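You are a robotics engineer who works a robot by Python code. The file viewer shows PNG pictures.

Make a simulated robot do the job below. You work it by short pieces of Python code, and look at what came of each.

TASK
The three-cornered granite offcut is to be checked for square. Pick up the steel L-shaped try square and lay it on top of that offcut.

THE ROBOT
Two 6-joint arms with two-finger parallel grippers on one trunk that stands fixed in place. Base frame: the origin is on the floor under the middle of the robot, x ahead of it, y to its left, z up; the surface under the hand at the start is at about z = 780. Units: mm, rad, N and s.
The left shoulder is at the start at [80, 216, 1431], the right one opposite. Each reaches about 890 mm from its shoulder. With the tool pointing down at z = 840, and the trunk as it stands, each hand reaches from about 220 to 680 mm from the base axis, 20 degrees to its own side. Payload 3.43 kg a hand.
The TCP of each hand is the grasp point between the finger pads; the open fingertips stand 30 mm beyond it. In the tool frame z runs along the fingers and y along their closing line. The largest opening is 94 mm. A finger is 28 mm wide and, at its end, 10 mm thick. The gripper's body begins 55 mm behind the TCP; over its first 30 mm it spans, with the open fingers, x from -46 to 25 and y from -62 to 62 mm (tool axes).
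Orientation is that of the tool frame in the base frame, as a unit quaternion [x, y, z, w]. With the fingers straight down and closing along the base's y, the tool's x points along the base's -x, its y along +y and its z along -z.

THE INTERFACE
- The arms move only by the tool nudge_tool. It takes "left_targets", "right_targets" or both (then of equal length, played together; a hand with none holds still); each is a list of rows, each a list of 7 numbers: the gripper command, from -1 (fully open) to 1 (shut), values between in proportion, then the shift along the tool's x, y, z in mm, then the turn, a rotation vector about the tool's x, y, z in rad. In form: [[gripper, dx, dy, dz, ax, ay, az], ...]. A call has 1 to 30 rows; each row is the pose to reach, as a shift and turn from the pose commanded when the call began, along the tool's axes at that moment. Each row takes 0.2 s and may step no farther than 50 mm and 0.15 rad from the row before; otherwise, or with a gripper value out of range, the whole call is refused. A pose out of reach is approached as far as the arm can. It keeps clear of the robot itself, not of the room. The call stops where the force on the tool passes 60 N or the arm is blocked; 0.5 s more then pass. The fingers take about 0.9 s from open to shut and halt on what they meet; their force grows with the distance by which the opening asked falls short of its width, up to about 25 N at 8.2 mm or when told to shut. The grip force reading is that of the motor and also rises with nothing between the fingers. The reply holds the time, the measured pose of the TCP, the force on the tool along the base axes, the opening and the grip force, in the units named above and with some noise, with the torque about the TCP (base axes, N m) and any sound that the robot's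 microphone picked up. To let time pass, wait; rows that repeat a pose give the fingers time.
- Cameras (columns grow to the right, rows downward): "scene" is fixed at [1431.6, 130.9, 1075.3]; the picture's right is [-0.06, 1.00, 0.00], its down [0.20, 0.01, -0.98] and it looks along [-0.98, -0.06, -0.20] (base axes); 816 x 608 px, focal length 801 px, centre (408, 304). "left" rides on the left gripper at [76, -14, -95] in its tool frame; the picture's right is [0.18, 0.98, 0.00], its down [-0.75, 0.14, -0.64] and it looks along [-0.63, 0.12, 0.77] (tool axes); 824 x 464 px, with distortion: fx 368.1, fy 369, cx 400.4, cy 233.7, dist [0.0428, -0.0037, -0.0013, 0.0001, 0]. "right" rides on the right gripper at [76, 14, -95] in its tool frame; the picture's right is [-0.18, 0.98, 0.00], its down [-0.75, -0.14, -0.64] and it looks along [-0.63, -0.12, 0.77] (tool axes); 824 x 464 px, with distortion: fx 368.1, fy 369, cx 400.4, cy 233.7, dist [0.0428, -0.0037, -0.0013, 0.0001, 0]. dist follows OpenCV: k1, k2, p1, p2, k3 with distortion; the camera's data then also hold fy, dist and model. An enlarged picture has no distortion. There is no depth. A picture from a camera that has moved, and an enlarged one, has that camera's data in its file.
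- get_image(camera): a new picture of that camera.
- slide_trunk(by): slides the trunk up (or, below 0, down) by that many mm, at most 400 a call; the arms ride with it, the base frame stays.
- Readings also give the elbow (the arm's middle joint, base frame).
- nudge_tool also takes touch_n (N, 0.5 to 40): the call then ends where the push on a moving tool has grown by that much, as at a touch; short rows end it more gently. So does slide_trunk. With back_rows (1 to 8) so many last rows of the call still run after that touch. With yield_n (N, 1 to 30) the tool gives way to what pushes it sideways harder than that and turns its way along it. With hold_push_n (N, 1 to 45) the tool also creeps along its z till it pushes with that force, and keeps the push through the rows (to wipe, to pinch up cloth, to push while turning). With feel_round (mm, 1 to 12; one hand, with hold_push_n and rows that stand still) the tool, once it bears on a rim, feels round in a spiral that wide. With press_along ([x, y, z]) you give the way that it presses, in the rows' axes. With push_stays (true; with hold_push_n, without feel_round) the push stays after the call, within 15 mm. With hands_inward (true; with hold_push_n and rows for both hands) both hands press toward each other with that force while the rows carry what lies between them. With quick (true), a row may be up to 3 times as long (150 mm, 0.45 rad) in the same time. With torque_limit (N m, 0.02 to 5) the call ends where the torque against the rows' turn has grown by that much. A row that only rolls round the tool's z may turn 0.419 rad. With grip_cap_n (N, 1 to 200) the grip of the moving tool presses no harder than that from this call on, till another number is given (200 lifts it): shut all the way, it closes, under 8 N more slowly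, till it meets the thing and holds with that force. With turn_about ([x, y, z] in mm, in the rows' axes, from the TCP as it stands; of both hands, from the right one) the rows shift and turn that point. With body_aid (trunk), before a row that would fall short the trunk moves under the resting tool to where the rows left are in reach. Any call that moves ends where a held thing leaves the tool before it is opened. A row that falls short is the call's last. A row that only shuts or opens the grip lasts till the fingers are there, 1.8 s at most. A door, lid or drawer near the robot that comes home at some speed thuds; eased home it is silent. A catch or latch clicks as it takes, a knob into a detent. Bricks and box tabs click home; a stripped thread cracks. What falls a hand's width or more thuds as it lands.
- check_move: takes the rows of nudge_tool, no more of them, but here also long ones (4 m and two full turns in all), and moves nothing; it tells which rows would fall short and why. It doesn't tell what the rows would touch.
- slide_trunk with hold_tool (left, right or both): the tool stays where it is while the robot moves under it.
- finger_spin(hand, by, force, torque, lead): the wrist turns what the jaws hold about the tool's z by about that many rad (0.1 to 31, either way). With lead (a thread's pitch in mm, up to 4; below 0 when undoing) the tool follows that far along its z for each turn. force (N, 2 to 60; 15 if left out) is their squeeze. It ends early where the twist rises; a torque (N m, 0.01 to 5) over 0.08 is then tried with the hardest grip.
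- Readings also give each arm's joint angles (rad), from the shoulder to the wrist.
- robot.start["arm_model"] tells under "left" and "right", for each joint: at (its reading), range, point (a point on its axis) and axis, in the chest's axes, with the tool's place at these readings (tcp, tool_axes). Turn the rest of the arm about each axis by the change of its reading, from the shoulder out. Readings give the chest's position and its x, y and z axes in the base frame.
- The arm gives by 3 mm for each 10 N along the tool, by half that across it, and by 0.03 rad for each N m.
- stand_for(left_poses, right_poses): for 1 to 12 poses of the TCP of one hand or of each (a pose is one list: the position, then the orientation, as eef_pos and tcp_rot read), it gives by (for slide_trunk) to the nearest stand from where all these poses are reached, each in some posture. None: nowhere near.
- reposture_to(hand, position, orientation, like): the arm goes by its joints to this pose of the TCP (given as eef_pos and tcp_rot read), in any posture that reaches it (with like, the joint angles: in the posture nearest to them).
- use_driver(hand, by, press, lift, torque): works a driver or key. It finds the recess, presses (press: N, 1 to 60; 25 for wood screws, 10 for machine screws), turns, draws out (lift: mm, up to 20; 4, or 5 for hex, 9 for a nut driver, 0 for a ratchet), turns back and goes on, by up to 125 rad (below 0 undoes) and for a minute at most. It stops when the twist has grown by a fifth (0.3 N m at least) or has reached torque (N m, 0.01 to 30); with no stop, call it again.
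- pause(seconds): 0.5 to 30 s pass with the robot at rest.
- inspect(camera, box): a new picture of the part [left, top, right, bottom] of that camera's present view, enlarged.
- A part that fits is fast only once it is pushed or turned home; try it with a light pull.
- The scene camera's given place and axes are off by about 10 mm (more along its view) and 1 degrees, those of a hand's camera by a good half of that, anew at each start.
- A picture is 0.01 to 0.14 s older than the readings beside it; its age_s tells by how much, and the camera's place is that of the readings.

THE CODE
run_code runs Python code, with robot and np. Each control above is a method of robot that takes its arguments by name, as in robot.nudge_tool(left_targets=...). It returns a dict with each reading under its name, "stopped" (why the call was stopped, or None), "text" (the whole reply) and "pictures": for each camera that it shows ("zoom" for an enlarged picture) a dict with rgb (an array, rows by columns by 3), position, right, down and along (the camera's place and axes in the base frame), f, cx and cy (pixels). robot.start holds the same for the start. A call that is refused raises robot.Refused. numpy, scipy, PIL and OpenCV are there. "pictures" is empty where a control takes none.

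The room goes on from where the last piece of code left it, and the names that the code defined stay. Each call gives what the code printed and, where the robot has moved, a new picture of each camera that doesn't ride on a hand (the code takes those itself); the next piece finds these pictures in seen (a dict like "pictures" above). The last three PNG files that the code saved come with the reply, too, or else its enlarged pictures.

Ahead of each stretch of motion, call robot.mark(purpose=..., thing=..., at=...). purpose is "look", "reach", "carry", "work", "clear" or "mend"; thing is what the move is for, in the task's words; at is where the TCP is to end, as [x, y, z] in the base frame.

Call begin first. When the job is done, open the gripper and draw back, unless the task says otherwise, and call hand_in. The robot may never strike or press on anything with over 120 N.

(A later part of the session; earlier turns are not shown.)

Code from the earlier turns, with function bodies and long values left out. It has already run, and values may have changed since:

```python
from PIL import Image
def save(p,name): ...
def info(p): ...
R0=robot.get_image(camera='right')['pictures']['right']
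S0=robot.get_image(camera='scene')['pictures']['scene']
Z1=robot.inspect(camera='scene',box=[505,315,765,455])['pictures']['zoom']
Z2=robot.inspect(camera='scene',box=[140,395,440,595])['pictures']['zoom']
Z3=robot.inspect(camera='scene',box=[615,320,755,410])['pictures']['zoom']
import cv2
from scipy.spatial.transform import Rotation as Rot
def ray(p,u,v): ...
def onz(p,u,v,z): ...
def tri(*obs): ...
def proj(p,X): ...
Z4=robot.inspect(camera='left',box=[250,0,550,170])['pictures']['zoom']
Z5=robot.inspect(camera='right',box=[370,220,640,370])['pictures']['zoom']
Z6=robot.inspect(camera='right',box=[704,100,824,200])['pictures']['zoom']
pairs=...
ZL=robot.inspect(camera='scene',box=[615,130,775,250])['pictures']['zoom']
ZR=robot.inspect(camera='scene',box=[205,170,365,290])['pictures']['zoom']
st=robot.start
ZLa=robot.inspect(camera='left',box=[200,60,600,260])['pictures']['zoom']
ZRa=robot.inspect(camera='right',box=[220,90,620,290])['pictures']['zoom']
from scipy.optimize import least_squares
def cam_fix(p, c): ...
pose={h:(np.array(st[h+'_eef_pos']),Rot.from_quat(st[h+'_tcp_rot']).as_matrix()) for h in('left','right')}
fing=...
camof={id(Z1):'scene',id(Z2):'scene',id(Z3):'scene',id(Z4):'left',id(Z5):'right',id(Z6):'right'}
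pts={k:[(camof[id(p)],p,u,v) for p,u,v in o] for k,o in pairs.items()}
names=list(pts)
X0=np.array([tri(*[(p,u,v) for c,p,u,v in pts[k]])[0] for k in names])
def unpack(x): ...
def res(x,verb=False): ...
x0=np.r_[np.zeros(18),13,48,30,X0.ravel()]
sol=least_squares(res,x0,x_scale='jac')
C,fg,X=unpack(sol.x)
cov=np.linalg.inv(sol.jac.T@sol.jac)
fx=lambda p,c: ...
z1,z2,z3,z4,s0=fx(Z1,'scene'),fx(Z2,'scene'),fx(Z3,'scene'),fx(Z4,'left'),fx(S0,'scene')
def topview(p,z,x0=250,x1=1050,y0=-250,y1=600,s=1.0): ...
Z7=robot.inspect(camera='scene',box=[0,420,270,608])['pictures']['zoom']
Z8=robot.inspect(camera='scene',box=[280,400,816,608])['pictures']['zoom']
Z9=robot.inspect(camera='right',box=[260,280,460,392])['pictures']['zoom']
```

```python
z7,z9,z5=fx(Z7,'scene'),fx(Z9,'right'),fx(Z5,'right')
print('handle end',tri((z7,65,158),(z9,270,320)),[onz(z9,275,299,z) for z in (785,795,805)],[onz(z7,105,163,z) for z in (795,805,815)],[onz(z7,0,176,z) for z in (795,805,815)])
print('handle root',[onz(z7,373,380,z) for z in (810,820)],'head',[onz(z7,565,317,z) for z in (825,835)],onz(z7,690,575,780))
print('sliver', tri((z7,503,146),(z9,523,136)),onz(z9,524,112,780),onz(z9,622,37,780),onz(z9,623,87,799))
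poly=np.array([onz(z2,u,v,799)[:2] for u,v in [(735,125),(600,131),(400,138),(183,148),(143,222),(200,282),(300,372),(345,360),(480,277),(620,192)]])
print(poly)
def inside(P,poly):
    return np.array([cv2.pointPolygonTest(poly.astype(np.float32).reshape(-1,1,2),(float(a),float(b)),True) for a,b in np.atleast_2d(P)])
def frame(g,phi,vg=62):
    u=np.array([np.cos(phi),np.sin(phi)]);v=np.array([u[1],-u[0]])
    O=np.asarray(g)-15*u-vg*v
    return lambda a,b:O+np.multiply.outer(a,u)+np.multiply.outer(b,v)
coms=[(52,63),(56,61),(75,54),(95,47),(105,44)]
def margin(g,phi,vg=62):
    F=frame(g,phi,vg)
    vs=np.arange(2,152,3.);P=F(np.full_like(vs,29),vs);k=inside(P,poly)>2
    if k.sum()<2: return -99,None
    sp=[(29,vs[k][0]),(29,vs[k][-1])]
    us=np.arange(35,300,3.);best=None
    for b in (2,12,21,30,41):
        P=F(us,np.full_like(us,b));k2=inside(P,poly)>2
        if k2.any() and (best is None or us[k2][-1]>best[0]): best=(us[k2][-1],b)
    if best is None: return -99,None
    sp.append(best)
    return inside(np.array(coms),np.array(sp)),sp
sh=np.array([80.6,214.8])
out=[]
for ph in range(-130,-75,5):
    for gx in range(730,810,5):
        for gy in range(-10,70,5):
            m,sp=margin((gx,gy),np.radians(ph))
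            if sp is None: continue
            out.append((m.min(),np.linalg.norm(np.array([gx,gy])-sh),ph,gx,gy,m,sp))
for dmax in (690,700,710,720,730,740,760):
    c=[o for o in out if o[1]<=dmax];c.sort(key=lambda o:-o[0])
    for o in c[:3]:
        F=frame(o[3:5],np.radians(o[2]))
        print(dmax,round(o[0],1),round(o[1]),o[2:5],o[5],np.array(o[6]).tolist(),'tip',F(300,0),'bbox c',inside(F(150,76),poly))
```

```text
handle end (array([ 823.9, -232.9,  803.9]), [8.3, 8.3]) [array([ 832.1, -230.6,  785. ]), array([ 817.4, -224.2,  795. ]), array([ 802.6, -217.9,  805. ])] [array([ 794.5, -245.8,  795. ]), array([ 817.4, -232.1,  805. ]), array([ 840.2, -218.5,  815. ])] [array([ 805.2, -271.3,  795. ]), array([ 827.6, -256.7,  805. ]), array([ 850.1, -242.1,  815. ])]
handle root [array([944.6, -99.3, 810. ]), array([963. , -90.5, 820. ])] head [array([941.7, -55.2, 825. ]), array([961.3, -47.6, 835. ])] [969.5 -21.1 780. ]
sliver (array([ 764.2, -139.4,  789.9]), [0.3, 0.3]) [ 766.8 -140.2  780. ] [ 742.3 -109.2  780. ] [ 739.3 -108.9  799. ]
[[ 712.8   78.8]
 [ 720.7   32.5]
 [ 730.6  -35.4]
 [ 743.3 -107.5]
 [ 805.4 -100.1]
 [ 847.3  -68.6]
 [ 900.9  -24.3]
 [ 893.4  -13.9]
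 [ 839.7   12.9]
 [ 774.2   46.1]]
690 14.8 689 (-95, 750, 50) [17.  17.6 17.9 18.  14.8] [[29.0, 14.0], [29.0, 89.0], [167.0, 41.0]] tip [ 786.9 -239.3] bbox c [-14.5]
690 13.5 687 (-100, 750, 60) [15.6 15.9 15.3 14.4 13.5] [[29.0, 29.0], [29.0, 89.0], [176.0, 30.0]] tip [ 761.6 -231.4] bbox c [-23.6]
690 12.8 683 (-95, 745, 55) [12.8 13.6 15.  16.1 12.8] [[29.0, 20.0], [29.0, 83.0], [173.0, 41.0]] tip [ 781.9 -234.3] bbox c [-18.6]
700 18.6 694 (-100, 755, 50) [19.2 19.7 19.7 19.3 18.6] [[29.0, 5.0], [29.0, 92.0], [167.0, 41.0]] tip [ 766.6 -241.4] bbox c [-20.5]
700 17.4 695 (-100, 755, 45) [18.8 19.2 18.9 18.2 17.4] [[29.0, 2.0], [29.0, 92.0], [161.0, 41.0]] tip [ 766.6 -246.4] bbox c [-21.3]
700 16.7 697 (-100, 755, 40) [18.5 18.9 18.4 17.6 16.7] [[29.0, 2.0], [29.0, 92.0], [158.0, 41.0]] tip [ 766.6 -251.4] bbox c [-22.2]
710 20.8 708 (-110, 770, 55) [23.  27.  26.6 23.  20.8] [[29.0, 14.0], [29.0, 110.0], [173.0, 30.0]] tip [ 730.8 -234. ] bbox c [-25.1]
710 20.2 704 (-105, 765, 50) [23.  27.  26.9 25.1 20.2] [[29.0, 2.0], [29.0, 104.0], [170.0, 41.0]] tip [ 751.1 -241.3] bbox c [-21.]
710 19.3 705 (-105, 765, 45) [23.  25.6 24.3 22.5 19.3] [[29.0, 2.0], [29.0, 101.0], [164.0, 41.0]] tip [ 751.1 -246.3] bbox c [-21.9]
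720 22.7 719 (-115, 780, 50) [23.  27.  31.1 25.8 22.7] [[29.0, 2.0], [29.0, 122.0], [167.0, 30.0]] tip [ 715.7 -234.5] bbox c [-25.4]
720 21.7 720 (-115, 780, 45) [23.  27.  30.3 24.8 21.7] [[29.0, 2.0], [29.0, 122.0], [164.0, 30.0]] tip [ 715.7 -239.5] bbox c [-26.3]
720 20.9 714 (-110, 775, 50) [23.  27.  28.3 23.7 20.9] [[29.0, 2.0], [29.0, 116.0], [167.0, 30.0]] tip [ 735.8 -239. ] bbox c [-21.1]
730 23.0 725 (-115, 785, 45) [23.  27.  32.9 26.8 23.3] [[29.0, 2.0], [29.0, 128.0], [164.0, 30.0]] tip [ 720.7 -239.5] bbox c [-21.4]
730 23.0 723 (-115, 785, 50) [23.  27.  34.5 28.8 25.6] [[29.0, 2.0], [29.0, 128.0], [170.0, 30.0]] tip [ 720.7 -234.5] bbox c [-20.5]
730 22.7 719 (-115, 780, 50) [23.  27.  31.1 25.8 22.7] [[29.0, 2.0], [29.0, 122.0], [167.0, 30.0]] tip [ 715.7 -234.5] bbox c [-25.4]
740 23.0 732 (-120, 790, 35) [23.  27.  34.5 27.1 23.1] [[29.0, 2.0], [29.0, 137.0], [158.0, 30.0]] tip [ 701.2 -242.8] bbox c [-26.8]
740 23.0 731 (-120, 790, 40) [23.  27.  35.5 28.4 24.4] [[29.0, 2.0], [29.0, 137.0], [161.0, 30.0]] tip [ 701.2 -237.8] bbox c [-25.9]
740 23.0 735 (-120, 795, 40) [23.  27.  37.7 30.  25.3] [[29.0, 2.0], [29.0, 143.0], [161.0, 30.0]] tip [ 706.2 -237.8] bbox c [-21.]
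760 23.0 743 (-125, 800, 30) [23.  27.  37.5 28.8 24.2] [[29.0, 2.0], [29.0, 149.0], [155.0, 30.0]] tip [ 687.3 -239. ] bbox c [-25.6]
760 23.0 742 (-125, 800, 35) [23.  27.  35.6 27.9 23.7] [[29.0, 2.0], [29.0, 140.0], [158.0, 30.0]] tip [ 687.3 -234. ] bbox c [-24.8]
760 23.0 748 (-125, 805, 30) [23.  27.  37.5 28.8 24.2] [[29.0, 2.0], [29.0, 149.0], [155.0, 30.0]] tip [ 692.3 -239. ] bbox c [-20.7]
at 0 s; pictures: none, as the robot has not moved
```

```python
AM=st['arm_model']
def fk(h,q):
    m=AM[h];T=np.eye(4);pts=[]
    for i in range(7):
        p=np.array(m['point'][i]);pts.append((T@np.r_[p,1])[:3])
        a=np.array(m['axis'][i])
        if np.linalg.norm(a)<.5: continue
        R=Rot.from_rotvec(a/np.linalg.norm(a)*(q[i]-m['at'][i])).as_matrix()
        A=np.eye(4);A[:3,:3]=R;A[:3,3]=p-R@p;T=T@A
    return (T@np.r_[m['tcp'],1])[:3],T[:3,:3]@np.array(m['tool_axes']).T,np.array(pts)
def ik(h,P,R,chz,q0=None):
    m=AM[h];q0=np.array(m['at'] if q0 is None else q0,float);idx=[0,1,3,4,5,6]
    lo=np.array(m['range'])[idx,0];hi=np.array(m['range'])[idx,1];ch=np.array([1,-0.5,chz])
    def f(x):
        q=np.zeros(7);q[idx]=x;p,r,_=fk(h,q)
        return np.r_[p+ch-P,300*Rot.from_matrix(r@R.T).as_rotvec()]
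    s=least_squares(f,np.clip(q0[idx],lo+1e-3,hi-1e-3),bounds=(lo,hi))
    q=np.zeros(7);q[idx]=s.x
    return q,np.linalg.norm(s.fun),fk(h,q)[2][3]+ch
def toolR(phi,th,roll=0):
    u=np.array([np.cos(phi),np.sin(phi),0]);v=np.array([u[1],-u[0],0]);zz=np.array([0,0,1.])
    x=v*np.cos(th)-zz*np.sin(th);z=-v*np.sin(th)-zz*np.cos(th);y=np.cross(z,x)
    R=np.array([x,y,z]).T
    # roll>0: blade tip goes down
    return Rot.from_rotvec(np.cross(zz,u)*roll).as_matrix()@R
TH=np.radians(23)
Rg=toolR(np.radians(-53.8),TH,np.radians(1.0))
def tcp_from_tip(g,R,zlow):
    tip=np.array([g[0],g[1],zlow+13.7*np.sin(TH)]);return tip-30*R[:,2]
Pg=tcp_from_tip((454.3,408.8),Rg,781.5)
np.set_printoptions(precision=2,suppress=True)
print('grasp',Pg,Rot.from_matrix(Rg).as_quat())
for dz in(0,40,100): print(dz,ik('left',Pg+[0,0,dz],Rg,1431-160))
for ph,g in [(-108,(798,32)),(-110,(790,38)),(-112,(785,42))]:
    Rp=toolR(np.radians(ph),TH,np.radians(2));Pp=tcp_from_tip(g,Rp,801)
    m,sp=margin(g,np.radians(ph),60);F=frame(g,np.radians(ph),60)
    print(ph,g,m,sp,'bbox',inside(F(150,76),poly),'tip',F(300,0),F(260,0))
    for t in(-220,-245,-270): print('   ',t,ik('left',Pp,Rp,1431+t))
    print('   stand',robot.stand_for(left_poses=[list(Pp)+list(Rot.from_matrix(Rp).as_quat())])['text'])
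r0=fx(R0,'right')
print('table corner',onz(s0,530,328,780),'edge',onz(s0,250,393,780),onz(r0,448,0,780),onz(r0,303,230,780))
im=np.asarray(R0['rgb']).astype(np.uint8).copy()
for z,col in((780,(255,0,0)),(640,(0,255,0))):
    pp=[proj(r0,[470+a,-190+b,z]) for a,b in[(-90,-75),(50,-75),(50,75),(-90,75)]]
    cv2.polylines(im,[np.array(pp).astype(np.int32)],True,col,1)
Image.fromarray(im).save('free.png')
```

```text
grasp [445.13 401.49 814.46] [-0.3   0.93  0.07  0.19]
0 (array([ 0.42, -0.03,  0.  ,  2.02, -0.1 , -1.6 ,  0.18]), np.float64(1.8934826832182378e-12), array([104.42, 225.75, 907.89]))
40 (array([ 0.42,  0.01,  0.  ,  2.11, -0.1 , -1.73,  0.17]), np.float64(2.1006215899397165e-13), array([117.96, 231.87, 909.26]))
100 (array([ 0.42,  0.1 ,  0.  ,  2.22, -0.1 , -1.93,  0.15]), np.float64(2.512585408858906e-11), array([147.38, 245.18, 914.39]))
-108 (798, 32) [23.   27.   35.05 22.4  16.45] [(29, np.float64(2.0)), (29, np.float64(134.0)), (np.float64(149.0), 41)] bbox [0.58] tip [ 766.99 -257.59] [ 779.35 -219.55]
    -220 (array([-0.25,  1.03,  0.  ,  0.54, -0.01, -1.17, -0.07]), np.float64(1.087790855352799e-11), array([ 400.72,  132.49, 1058.09]))
    -245 (array([-0.25,  1.02,  0.  ,  0.64, -0.01, -1.26, -0.07]), np.float64(3.499368449947632e-13), array([ 398.87,  132.97, 1029.02]))
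    -270 (array([-0.25,  1.03,  0.  ,  0.72, -0.01, -1.34, -0.07]), np.float64(9.181553422528155e-13), array([ 399.28,  132.87, 1004.91]))
   stand by: -400.0
-110 (790, 38) [23.   27.   35.63 23.97 18.21] [(29, np.float64(2.0)), (29, np.float64(128.0)), (np.float64(158.0), 41)] bbox [-10.11] tip [ 748.91 -250.33] [ 762.59 -212.75]
    -220 (array([-0.24,  0.97,  0.  ,  0.67,  0.01, -1.24, -0.12]), np.float64(3.68574377688991e-13), array([ 391.04,  138.62, 1036.5 ]))
    -245 (array([-0.24,  0.97,  0.  ,  0.75,  0.01, -1.32, -0.12]), np.float64(2.0793767043653164e-13), array([ 390.93,  138.65, 1011.3 ]))
    -270 (array([-0.24,  0.98,  0.  ,  0.81,  0.01, -1.39, -0.11]), np.float64(6.819436915802476e-12), array([392.44, 138.28, 989.17]))
   stand by: -400.0
-112 (785, 42) [23.   27.   35.98 24.91 19.26] [(29, np.float64(2.0)), (29, np.float64(125.0)), (np.float64(164.0), 41)] bbox [-18.08] tip [ 733.87 -244.72] [ 748.85 -207.64]
    -220 (array([-0.23,  0.94,  0.  ,  0.74,  0.03, -1.27, -0.16]), np.float64(3.394717045896361e-13), array([ 385.97,  142.88, 1026.06]))
    -245 (array([-0.23,  0.94,  0.  ,  0.81,  0.03, -1.35, -0.16]), np.float64(1.6943327981692862e-12), array([ 386.58,  142.74, 1002.14]))
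    -270 (array([-0.23,  0.95,  0.  ,  0.87,  0.03, -1.42, -0.16]), np.float64(8.398124782110039e-13), array([388.62, 142.26, 980.76]))
   stand by: -400.0
table corner [226.04 227.47 780.  ] edge [ 555.53 -119.11  780.  ] [491.74 -43.78 780.  ] [ 644.38 -193.32  780.  ]
at 0 s; pictures: scene, free.png
```

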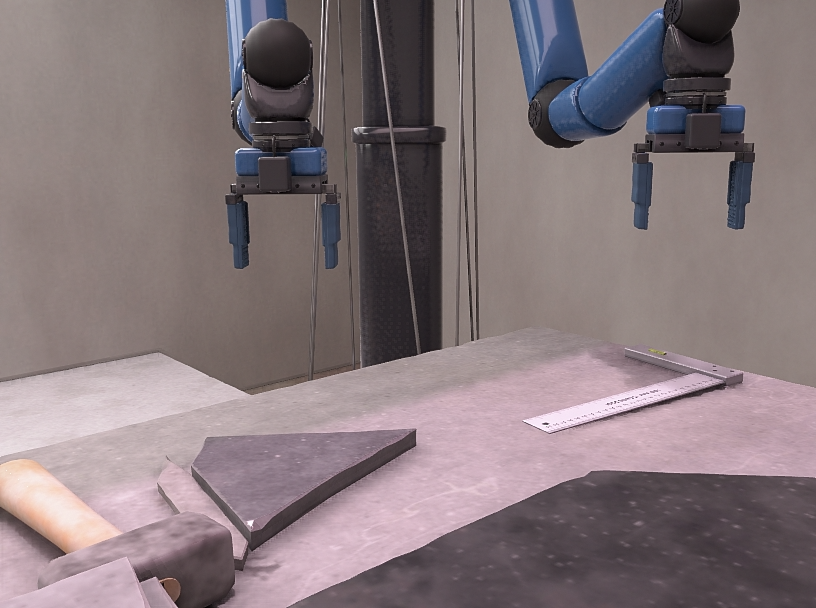

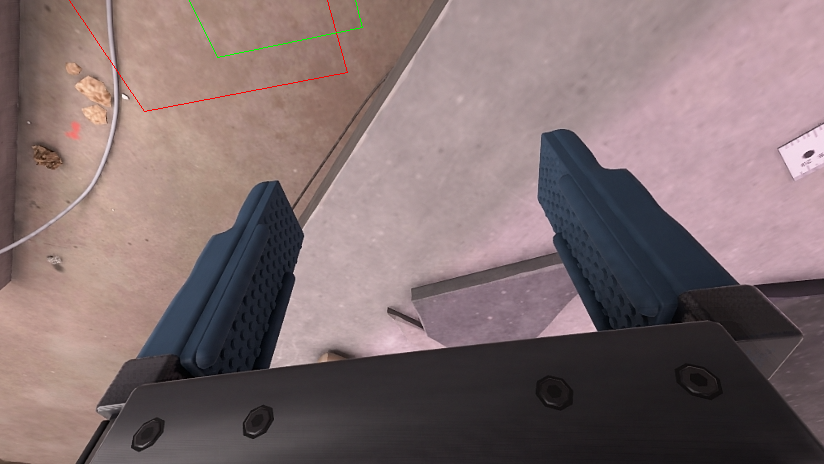

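```python
def gcmd(gap): return float(np.clip(1-2*gap/94,-1,1))
def rel(P0,R0_,P,R,g):
    return [float(g)]+[float(a) for a in R0_.T@(np.asarray(P)-P0)]+[float(a) for a in Rot.from_matrix(R0_.T@R).as_rotvec()]
def ease(n): return [0.5-0.5*np.cos(np.pi*(i+1)/n) for i in range(n)]
def line(P0,R0_,P1,R1,g0,g1,n,prof=None):
    rv=Rot.from_matrix(R0_.T@R1).as_rotvec()
    return [rel(P0,R0_,P0+(P1-P0)*s,R0_@Rot.from_rotvec(rv*s).as_matrix(),g0+(g1-g0)*s) for s in (prof or ease(n))]
def meas(r,h='left'): return np.array(r[h+'_eef_pos'],float),Rot.from_quat(r[h+'_tcp_rot']).as_matrix()
PL,RL=pose['left'];PR,RR=pose['right']
G_OPEN=gcmd(60)
Ppre=Pg+[0,0,38]
rowsL=line(PL,RL,Ppre+[0,0,160],Rg,-1,G_OPEN,9)
rowsR=line(PR,RR,np.array([490,-245,953.2]),RR,-1,-1,9)
print(robot.check_move(left_targets=rowsL,right_targets=rowsR)['text'])
```

```text
every row is in reach
at 0 s; pictures: scene
```

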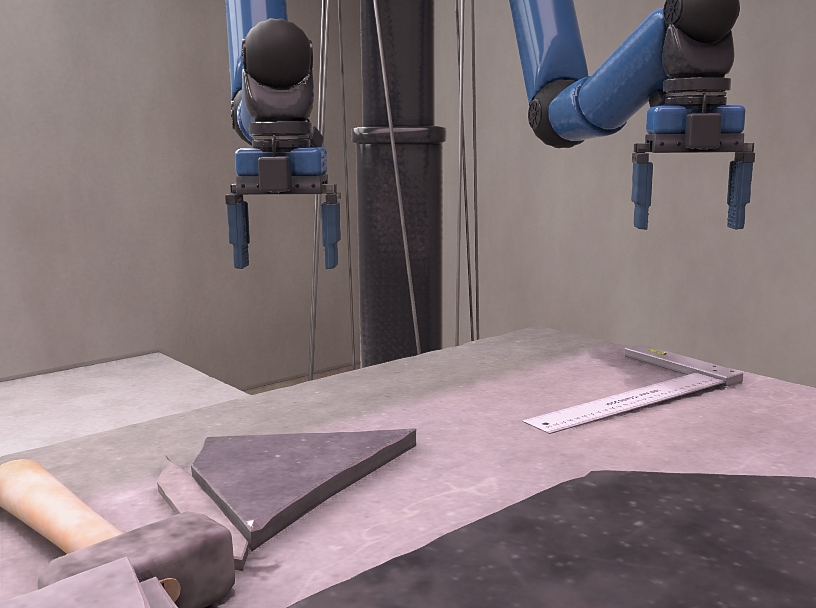

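```python
robot.mark(purpose='reach',thing='steel L-shaped try square',at=[float(a) for a in Pg])
r=robot.nudge_tool(left_targets=rowsL,right_targets=rowsR)
print(r['text'])
gl=robot.get_image(camera='left');L1=gl['pictures']['left'];print(gl.keys())
R1=robot.get_image(camera='right')['pictures']['right']
save(L1,'L1.png');save(R1,'R1.png')
```

```text
t: 2.9
left_eef_pos: [445.1, 400.6, 1012.1]
left_tcp_rot: [-0.303, 0.932, 0.07, 0.186]
left_ft_force: [0.5, 1.2, -0.5]
left_ft_torque: [0.0, 0.0, 0.0]
left_finger_gap: 60.0
left_grasp_force: 0.2
left_joint angles: [0.422, 0.009, 0.0, 2.103, -0.099, -1.724, 0.173]
left_elbow: [117.3, 230.5, 1069.5]
right_eef_pos: [488.8, -244.8, 952.0]
right_tcp_rot: [-0.001, 1.0, 0.0, 0.001]
right_ft_force: [-0.3, 0.4, 0.1]
right_ft_torque: [-0.06, 0.02, 0.0]
right_finger_gap: 93.9
right_grasp_force: 0.1
right_joint angles: [0.072, 0.175, 0.0, 1.758, 0.0, -1.932, -0.072]
right_elbow: [177.6, -221.1, 1084.6]
left joints allow a turn about the tool's z of: [3.142, -2.793]
right joints allow a turn about the tool's z of: [2.967, -2.793]
trunk travel left (down, up): [-763.0, 77.0]
chest position: [0.9, -0.9, 1431.3]
chest axes: [[1.0, 0.0, -0.0001], [0.0, 1.0, 0.0001], [0.0001, -0.0001, 1.0]]
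dict_keys(['stopped', 'text', 'taken', 'pictures'])
at 3 s; pictures: scene, L1.png, R1.png
```

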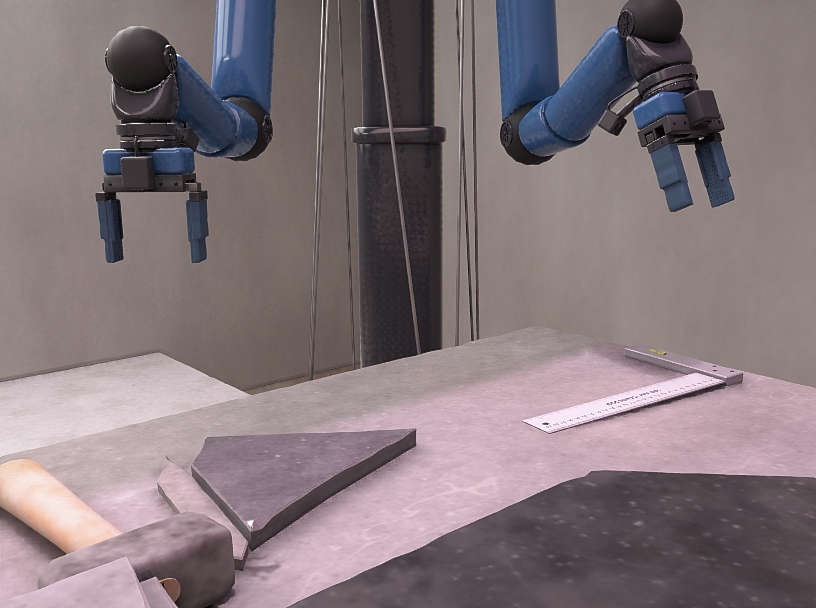

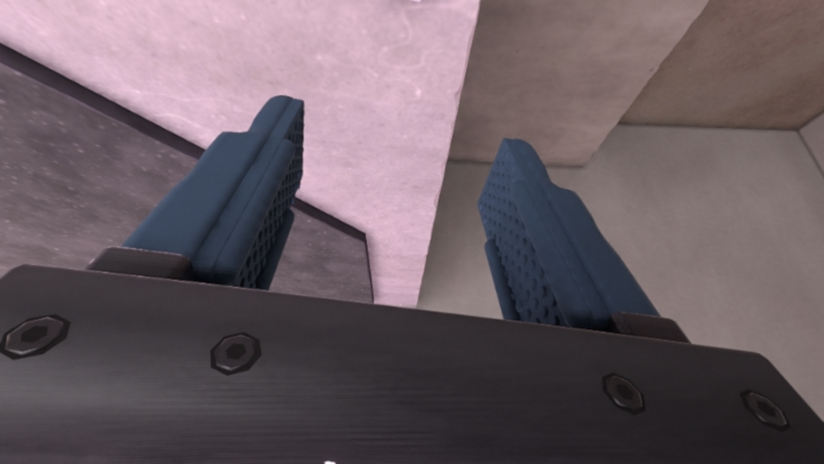

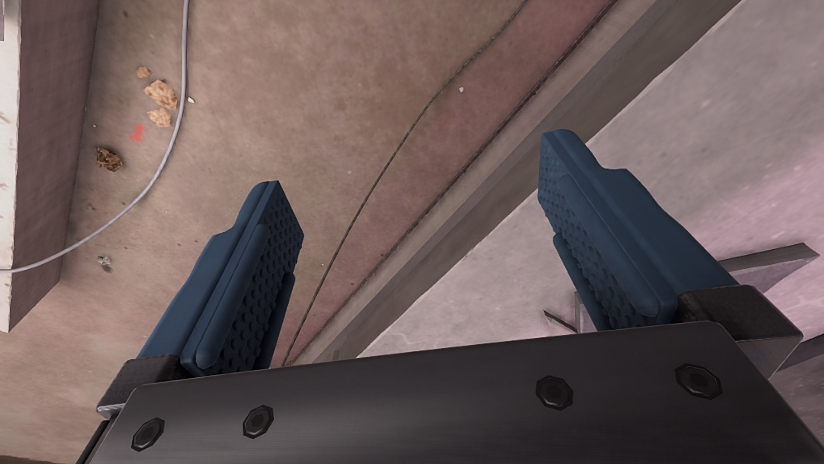

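```python
r=robot.slide_trunk(by=-160)
print(r['text'])
L2=robot.get_image(camera='left')['pictures']['left']
l2=fx(L2,'left')
u0=np.array([np.cos(np.radians(-53.8)),np.sin(np.radians(-53.8))]);v0=np.array([u0[1],-u0[0]]);O0=np.array([493.7,456.5])
def sq(a,b,z): return np.r_[O0+a*u0+b*v0,z]
im=cv2.resize(np.asarray(L2['rgb']).astype(np.uint8),None,fx=1.5,fy=1.5,interpolation=cv2.INTER_CUBIC)
for pl in ([sq(0,0,793),sq(30.3,0,793),sq(30.3,70,793),sq(0,70,793)],[sq(30,0,787),sq(120,0,785),sq(120,42,785),sq(30,42,787)]):
    pp=np.array([(proj(l2,X)+.5)*1.5-.5 for X in pl]);cv2.polylines(im,[np.round(pp).astype(np.int32)],True,(0,255,0),1)
Image.fromarray(im).save('L2o.png')
ZS=robot.inspect(camera='scene',box=[590,260,790,410])['pictures']['zoom'];save(ZS,'ZS.png')
```

```text
t: 5.4
left_eef_pos: [445.0, 401.2, 853.8]
left_tcp_rot: [-0.303, 0.932, 0.07, 0.186]
left_ft_force: [0.0, -0.5, 0.0]
left_ft_torque: [0.0, 0.02, 0.02]
left_finger_gap: 60.0
left_grasp_force: 0.2
left_joint angles: [0.421, 0.01, 0.0, 2.101, -0.099, -1.724, 0.175]
left_elbow: [117.2, 233.6, 910.2]
right_eef_pos: [488.3, -244.9, 795.0]
right_tcp_rot: [-0.001, 1.0, 0.0, 0.001]
right_ft_force: [0.0, 0.3, -0.5]
right_ft_torque: [-0.04, 0.03, 0.01]
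right_finger_gap: 93.9
right_grasp_force: 0.2
right_joint angles: [0.072, 0.175, 0.0, 1.756, 0.0, -1.93, -0.072]
right_elbow: [177.8, -224.4, 923.2]
trunk travel left (down, up): [-603.0, 237.0]
chest position: [-0.1, 1.3, 1272.2]
chest axes: [[1.0, 0.0, 0.0], [0.0, 1.0, 0.0], [0.0, 0.0, 1.0]]
at 5 s; pictures: scene, L2o.png, ZS.png
```

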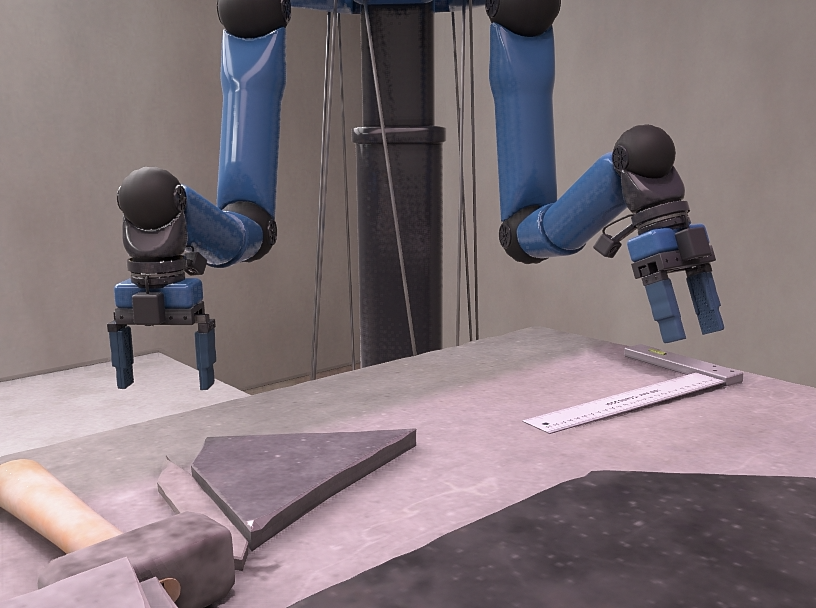

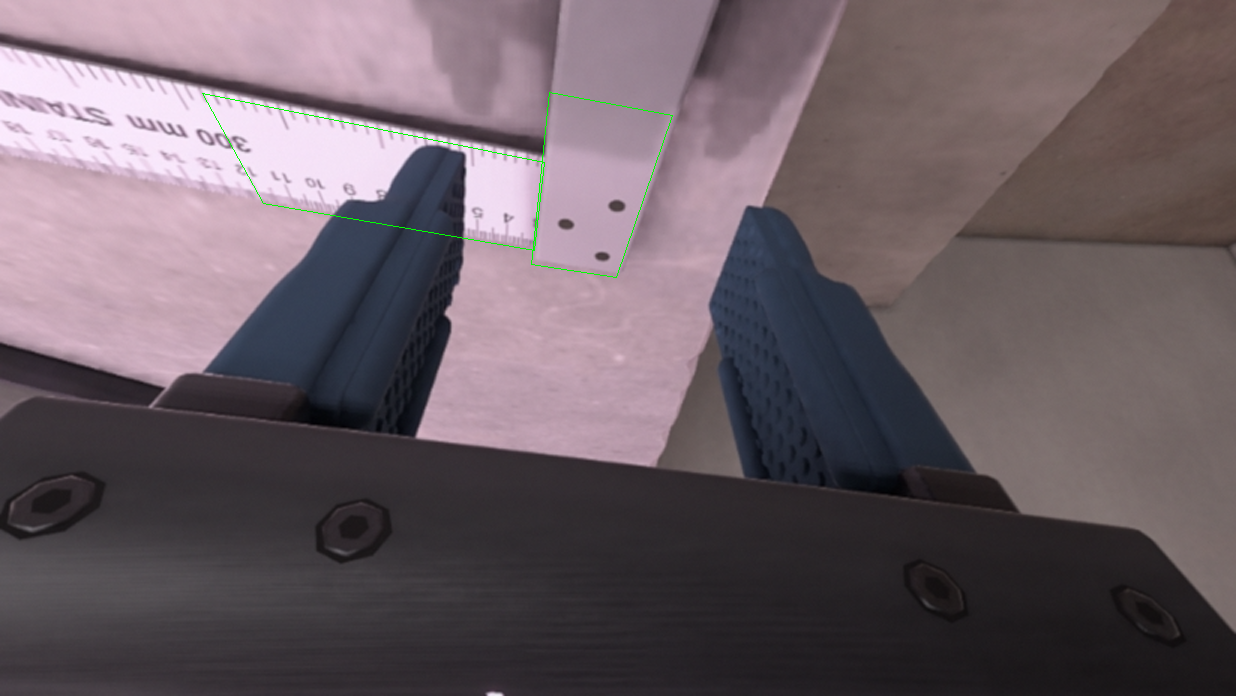

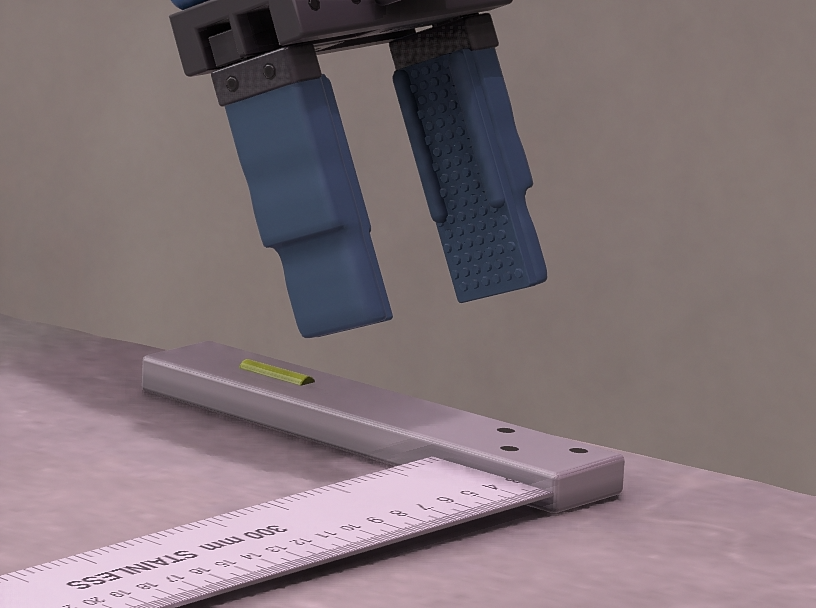

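```python
d15=lambda u,v:((u+.5)/1.5-.5,(v+.5)/1.5-.5)
for n,a,b,c in [('F',(617,206),(578,311),(626,22)),('I',(566,224),(583,337),(588,99)),('O',(602,256),(682,340),(657,124))]:
    print(n,tri((l2,*d15(*a)),(z3,*b),(z4,*c)),tri((l2,*d15(*a)),(z4,*c)))
def sqc(X): d=np.asarray(X)[:2]-O0;return np.array([d@u0,d@v0])
for n,a,z in [('inner top far',(560,0),793.5),('outer top far',(714,0),793.5),('inner near',(534,258),793.5),('outer near',(617,272),793.5),('blade in',(543,155),787),('blade in2',(0,45),784)]:
    print(n,sqc(onz(l2,*d15(*a),z)))
zs=fx(ZS,'scene');P,R=meas(r)
print([proj(zs,P+R@np.array([x,y,29.7])) for x,y in[(-13.7,-31.1),(13.7,31.1),(-13.7,31.1)]])
print('low corner',[ (P+R@np.array([13.7,y,29.7])) for y in(-30,30)], sqc(P+R@np.array([13.7,0,29.7])), R[:,1],u0)
```

```text
F (array([470.13, 430.05, 793.03]), [1.0, 0.4, 1.0]) (array([470.78, 430.7 , 791.24]), [0.8, 0.8])
I (array([488.26, 425.91, 792.77]), [1.0, 0.5, 1.0]) (array([489.23, 426.69, 790.66]), [0.7, 0.7])
O (array([490.52, 444.94, 793.07]), [1.0, 0.5, 0.9]) (array([491.49, 445.94, 791.03]), [0.6, 0.6])
inner top far [29.96 91.74]
outer top far [-0.24 97.94]
inner near [29.63  4.45]
outer near [0.3  3.51]
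blade in [30.36 44.54]
blade in2 [163.75  43.89]
[array([389.81, 317.2 ]), array([455.99, 302.04]), array([527.37, 284.83])]
low corner [array([461.53, 376.84, 820.58]), array([426.08, 425.24, 821.65])] [15.28 73.02] [-0.59  0.81  0.02] [ 0.59 -0.81]
at 5 s; pictures: none, as the robot has not moved
```

```python
P,R=meas(r)
rows=line(P,R,P+np.array([0,0,-39.6]),R,G_OPEN,gcmd(50),6)
r=robot.nudge_tool(left_targets=rows,touch_n=5)
print(r['stopped'],r['text'])
P,R=meas(r)
print('low corner',[ (P+R@np.array([13.7,y,29.7])) for y in(-25,25)], sqc(P+R@np.array([13.7,0,29.7])))
ZS=robot.inspect(camera='scene',box=[615,310,755,410])['pictures']['zoom'];save(ZS,'ZS.png')
L3=robot.get_image(camera='left')['pictures']['left'];save(L3,'L3.png')
```

```text
None t: 7.5
left_eef_pos: [445.4, 401.9, 812.9]
left_tcp_rot: [-0.304, 0.931, 0.07, 0.19]
left_ft_force: [2.6, 2.1, 3.5]
left_ft_torque: [-0.01, -0.09, 0.12]
left_finger_gap: 51.0
left_grasp_force: 0.0
left_joint angles: [0.424, -0.033, 0.0, 2.014, -0.096, -1.587, 0.187]
left_elbow: [101.1, 226.8, 908.5]
right_eef_pos: [488.3, -244.9, 794.5]
right_tcp_rot: [-0.001, 1.0, 0.0, 0.001]
right_ft_force: [-0.3, 0.4, -0.1]
right_ft_torque: [-0.02, -0.03, -0.01]
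right_finger_gap: 93.9
right_grasp_force: 0.0
right_joint angles: [0.072, 0.175, 0.0, 1.754, 0.0, -1.929, -0.072]
right_elbow: [177.8, -224.4, 923.2]
left joints allow a turn about the tool's z of: [3.142, -2.793]
trunk travel left (down, up): [-603.0, 237.0]
chest position: [0.1, 1.2, 1272.3]
chest axes: [[1.0, 0.0, -0.0001], [0.0, 1.0, 0.0001], [0.0001, -0.0001, 1.0]]
low corner [array([459.28, 381.68, 779.84]), array([429.65, 421.95, 780.58])] [15.05 72.03]
at 7 s; pictures: scene, ZS.png, L3.png
```

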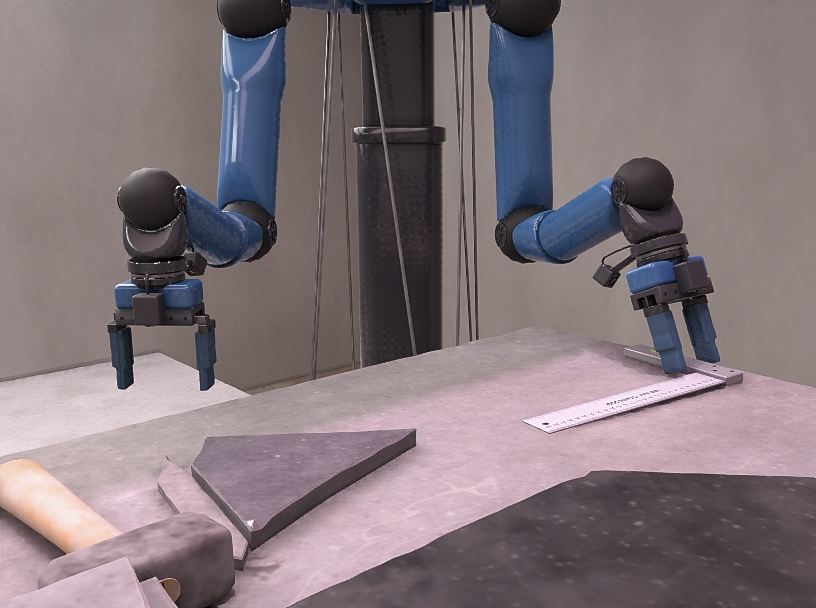

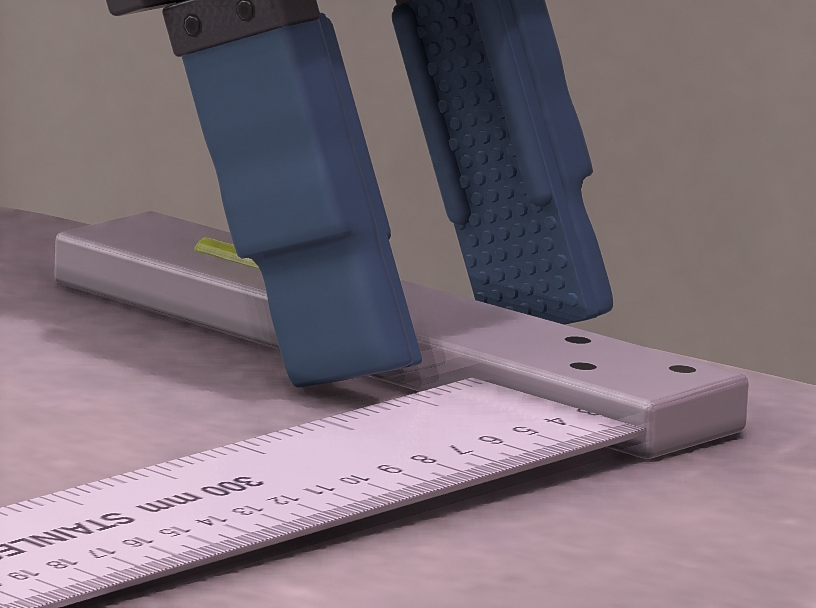

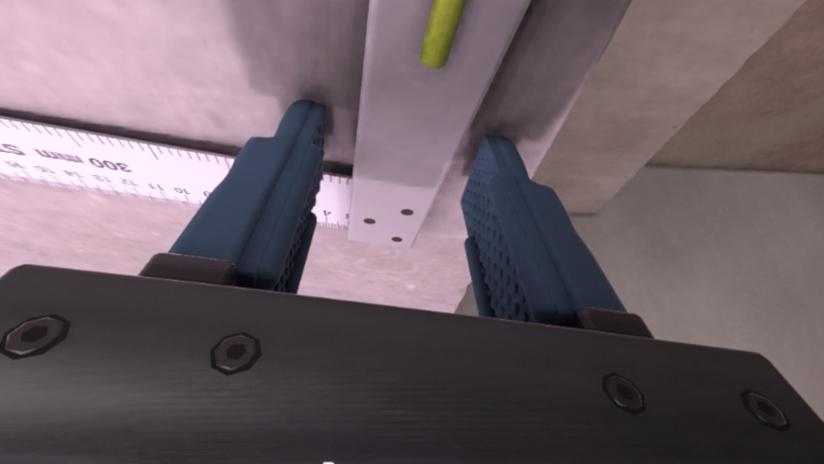

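```python
up=R.T@np.array([0,0,1.8])
rows=[[gcmd(42)]+list(up)+[0,0,0],[gcmd(32)]+list(up)+[0,0,0],[1.0]+list(up)+[0,0,0]]
rows=[[float(a) for a in w] for w in rows]
r=robot.nudge_tool(left_targets=rows)
print(r['stopped'],r['text'])
P,R=meas(r);Pgr,Rgr=P.copy(),R.copy()
print('low corner',[ (P+R@np.array([13.7,y,29.7])) for y in(-15,15)], sqc(P+R@np.array([13.7,0,29.7])))
ZS=robot.inspect(camera='scene',box=[505,305,765,455])['pictures']['zoom'];save(ZS,'ZS.png')
L4=robot.get_image(camera='left')['pictures']['left'];save(L4,'L4.png')
```

```text
None t: 8.9
left_eef_pos: [444.4, 400.6, 814.2]
left_tcp_rot: [-0.303, 0.932, 0.07, 0.186]
left_ft_force: [-0.5, 0.5, 0.1]
left_mean force: [-0.5, 0.22, 0.23]
left_ft_torque: [-0.15, 0.03, -0.05]
left_finger_gap: 31.9
left_grasp_force: 24.4
left_joint angles: [0.419, -0.03, 0.0, 2.016, -0.101, -1.599, 0.19]
left_elbow: [105.4, 224.9, 908.3]
right_eef_pos: [488.9, -243.1, 793.6]
right_tcp_rot: [-0.001, 1.0, 0.0, 0.001]
right_ft_force: [0.4, -0.9, -0.6]
right_mean force: [-0.47, 0.01, -0.11]
right_ft_torque: [0.02, 0.02, 0.0]
right_finger_gap: 93.9
right_grasp_force: 0.2
right_joint angles: [0.072, 0.175, 0.0, 1.754, 0.0, -1.929, -0.072]
right_elbow: [177.8, -224.4, 923.2]
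left joints allow a turn about the tool's z of: [3.142, -2.793]
trunk travel left (down, up): [-603.0, 237.0]
chest position: [-0.0, 1.3, 1272.2]
chest axes: [[1.0, 0.0, -0.0001], [0.0, 1.0, 0.0], [0.0001, 0.0, 1.0]]
low corner [array([452.06, 388.34, 781.25]), array([434.34, 412.54, 781.78])] [15.41 73.86]
at 9 s; pictures: scene, ZS.png, L4.png
```

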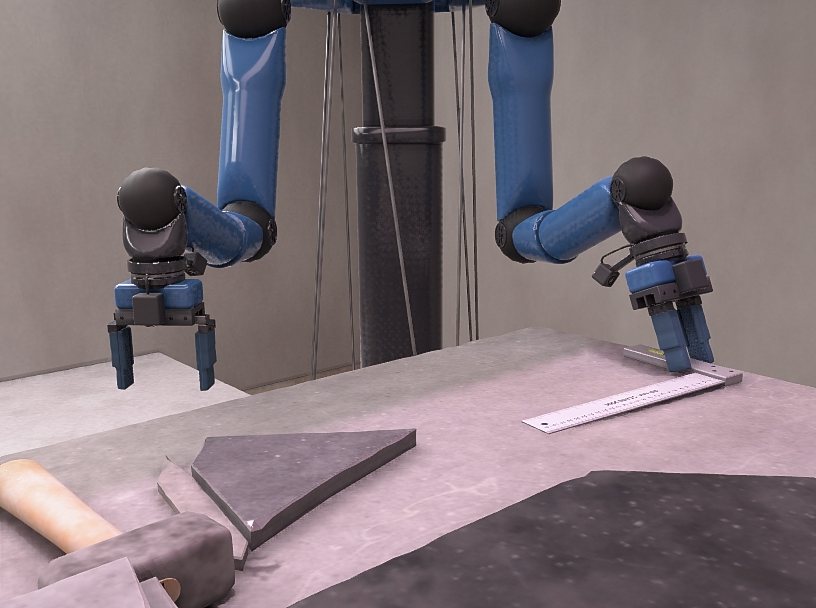

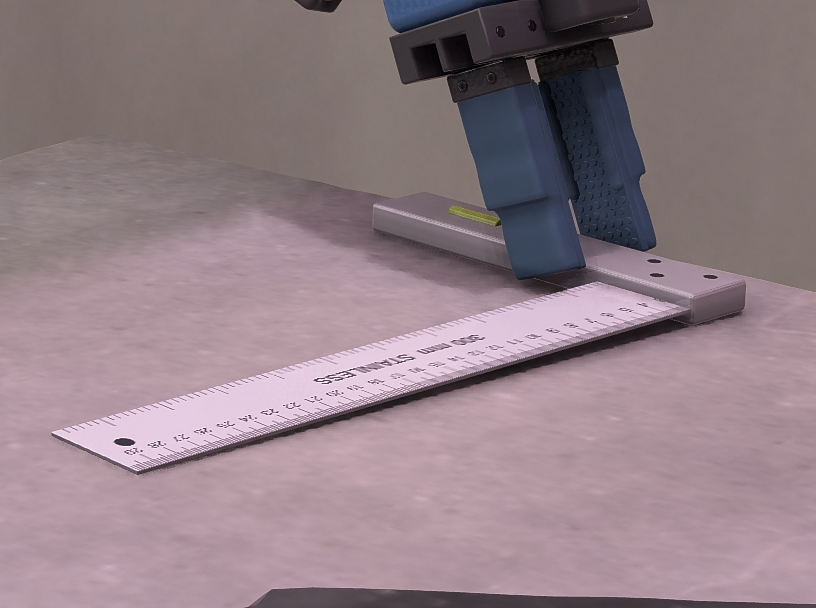

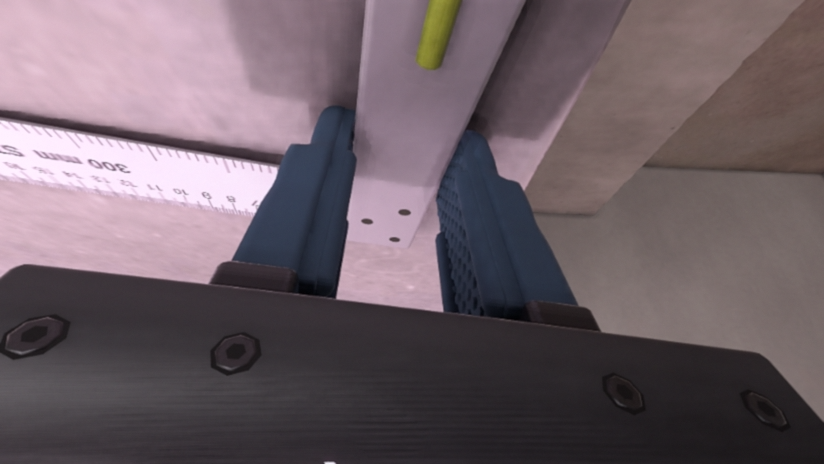

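```python
Rp=toolR(np.radians(-110),TH,np.radians(2));Pp=tcp_from_tip((795,32),Rp,801)
robot.mark(purpose='carry',thing='steel L-shaped try square',at=[float(a) for a in Pp])
rows=line(P,R,P+np.array([0,0,45]),R,1,1,6)
r=robot.nudge_tool(left_targets=rows)
print(r['stopped'],r['text'])
P,R=meas(r)
ZS=robot.inspect(camera='scene',box=[505,270,765,450])['pictures']['zoom'];save(ZS,'ZS.png')
L5=robot.get_image(camera='left')['pictures']['left'];save(L5,'L5.png')
```

```text
None t: 10.7
left_eef_pos: [446.4, 400.3, 860.5]
left_tcp_rot: [-0.305, 0.932, 0.07, 0.186]
left_ft_force: [0.6, 1.1, -1.7]
left_ft_torque: [0.07, 0.13, -0.02]
left_finger_gap: 31.9
left_grasp_force: 24.5
left_joint angles: [0.421, 0.019, 0.0, 2.115, -0.099, -1.747, 0.175]
left_elbow: [118.7, 232.9, 909.6]
right_eef_pos: [489.1, -243.0, 793.5]
right_tcp_rot: [-0.001, 1.0, 0.0, 0.001]
right_ft_force: [0.5, 0.4, 0.2]
right_ft_torque: [0.02, -0.02, 0.0]
right_finger_gap: 93.9
right_grasp_force: 0.0
right_joint angles: [0.072, 0.175, 0.0, 1.754, 0.0, -1.929, -0.072]
right_elbow: [177.8, -224.4, 923.2]
left joints allow a turn about the tool's z of: [3.142, -2.793]
trunk travel left (down, up): [-603.0, 237.0]
chest position: [-0.2, -0.4, 1273.0]
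chest axes: [[1.0, 0.0, -0.0005], [0.0, 1.0, -0.0002], [0.0005, 0.0002, 1.0]]
at 11 s; pictures: scene, ZS.png, L5.png
```

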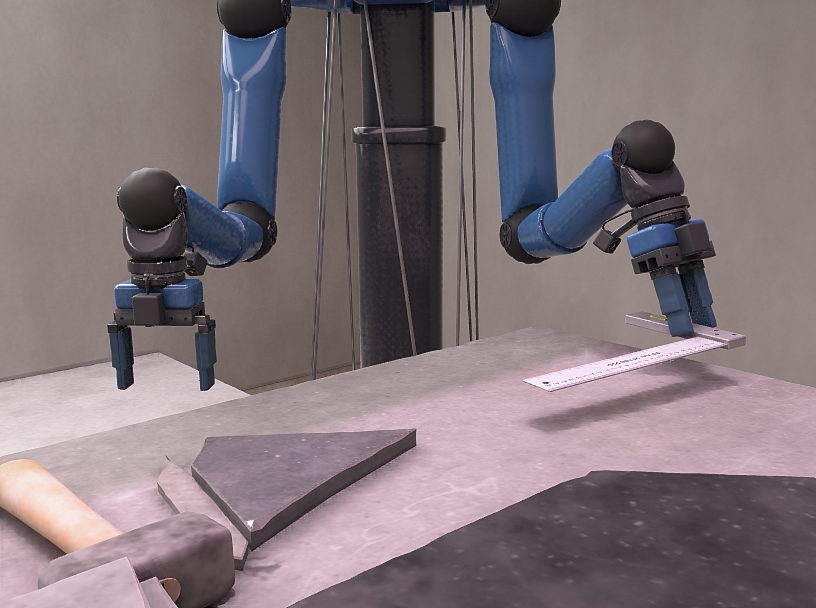

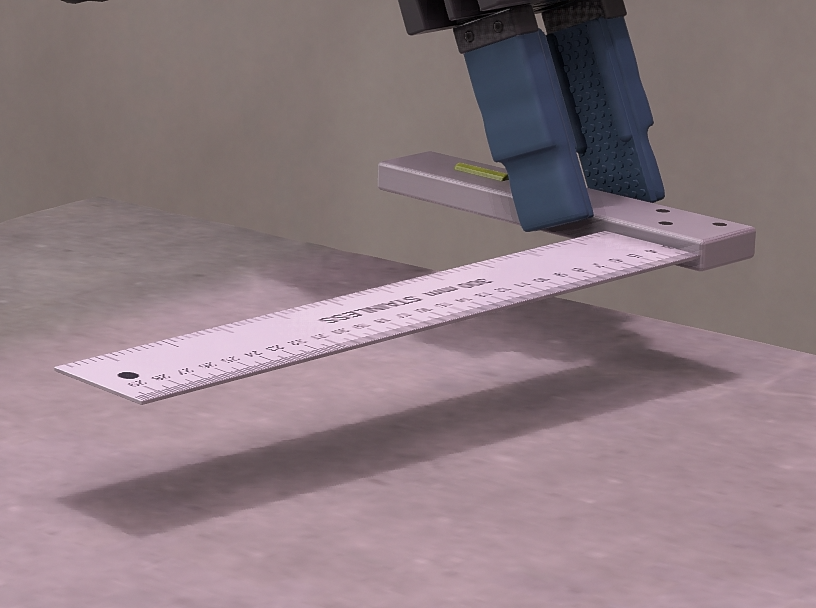

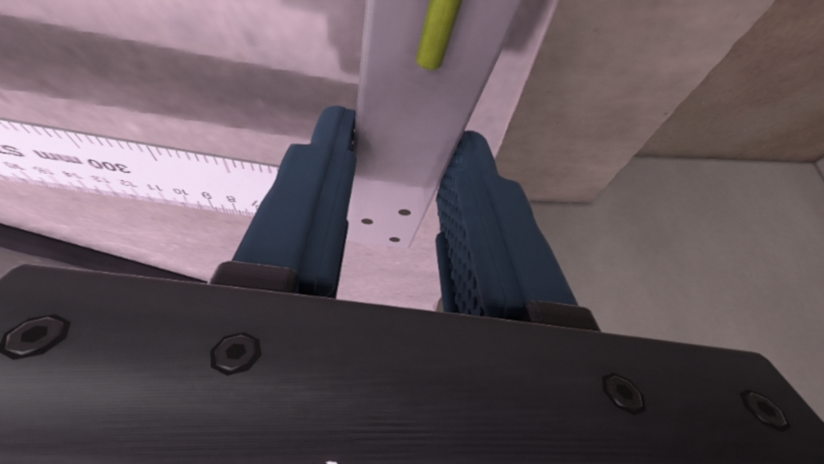

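```python
FT=[(r['left_ft_force'],r['left_ft_torque'],R.copy())]
zs=fx(ZS,'scene');l5=fx(L5,'left');l4=fx(L4,'left')
# model of the square as it lay on the bench (base frame points), moved rigidly
M={'F':np.array([470.5,430.0,793.3]),'I':np.array([488.6,425.8,793.1]),'O':np.array([490.9,444.8,793.4]),
   't1':onz(z1,55,416,781.6),'t2':onz(z1,141,456,781.6),'far':onz(z1,376,188,793.3)}
print({k:sqc(v) for k,v in M.items()})
ob=[(zs,'F',663,211),(zs,'I',666,223),(zs,'O',719,224),(zs,'t1',54,367),(zs,'t2',142,402),(zs,'far',379,164),
    (l5,'F',404.5,212),(l5,'I',367,221),(l5,'O',394.5,239.5)]
c0=np.array([454.,409,787])
def mv(x,X): return Rot.from_rotvec(x[3:]).apply(X-c0)+c0+x[:3]
s=least_squares(lambda x:np.concatenate([proj(p,mv(x,M[k]))-[u,v] for p,k,u,v in ob]),np.array([0,0,45,0,0,0.]))
print(s.x[:3],np.degrees(s.x[3:]),s.fun)
rv=s.x[3:];print('extra droop deg',np.degrees(rv[:2]@(-v0)),'stock pitch (far end up +)',np.degrees(rv[:2]@(-u0)),'tip z',mv(s.x,M['t1']),mv(s.x,M['t2']),'hand dz',P-Pgr)
```

```text
{'F': array([ 7.68, 34.37]), 'I': array([21.76, 22.25]), 'O': array([7.79, 9.17]), 't1': array([300.51,  41.68]), 't2': array([301.26,  -0.94]), 'far': array([ 32.69, 154.19])}
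[-0.97 -0.2  44.7 ] [ 0.53 -0.09 -0.17] [-0.05 -0.67 -0.19 -0.67  0.94 -0.96  1.03  0.62 -0.47 -0.59  1.14 -0.32
 -0.38 -1.35 -0.69 -1.14 -0.8  -1.05]
extra droop deg 0.37385516365859534 stock pitch (far end up +) -0.3846377545436689 tip z [635.91 188.67 824.56] [670.83 213.14 824.84] hand dz [ 2.  -0.3 46.3]
at 11 s; pictures: none, as the robot has not moved
```

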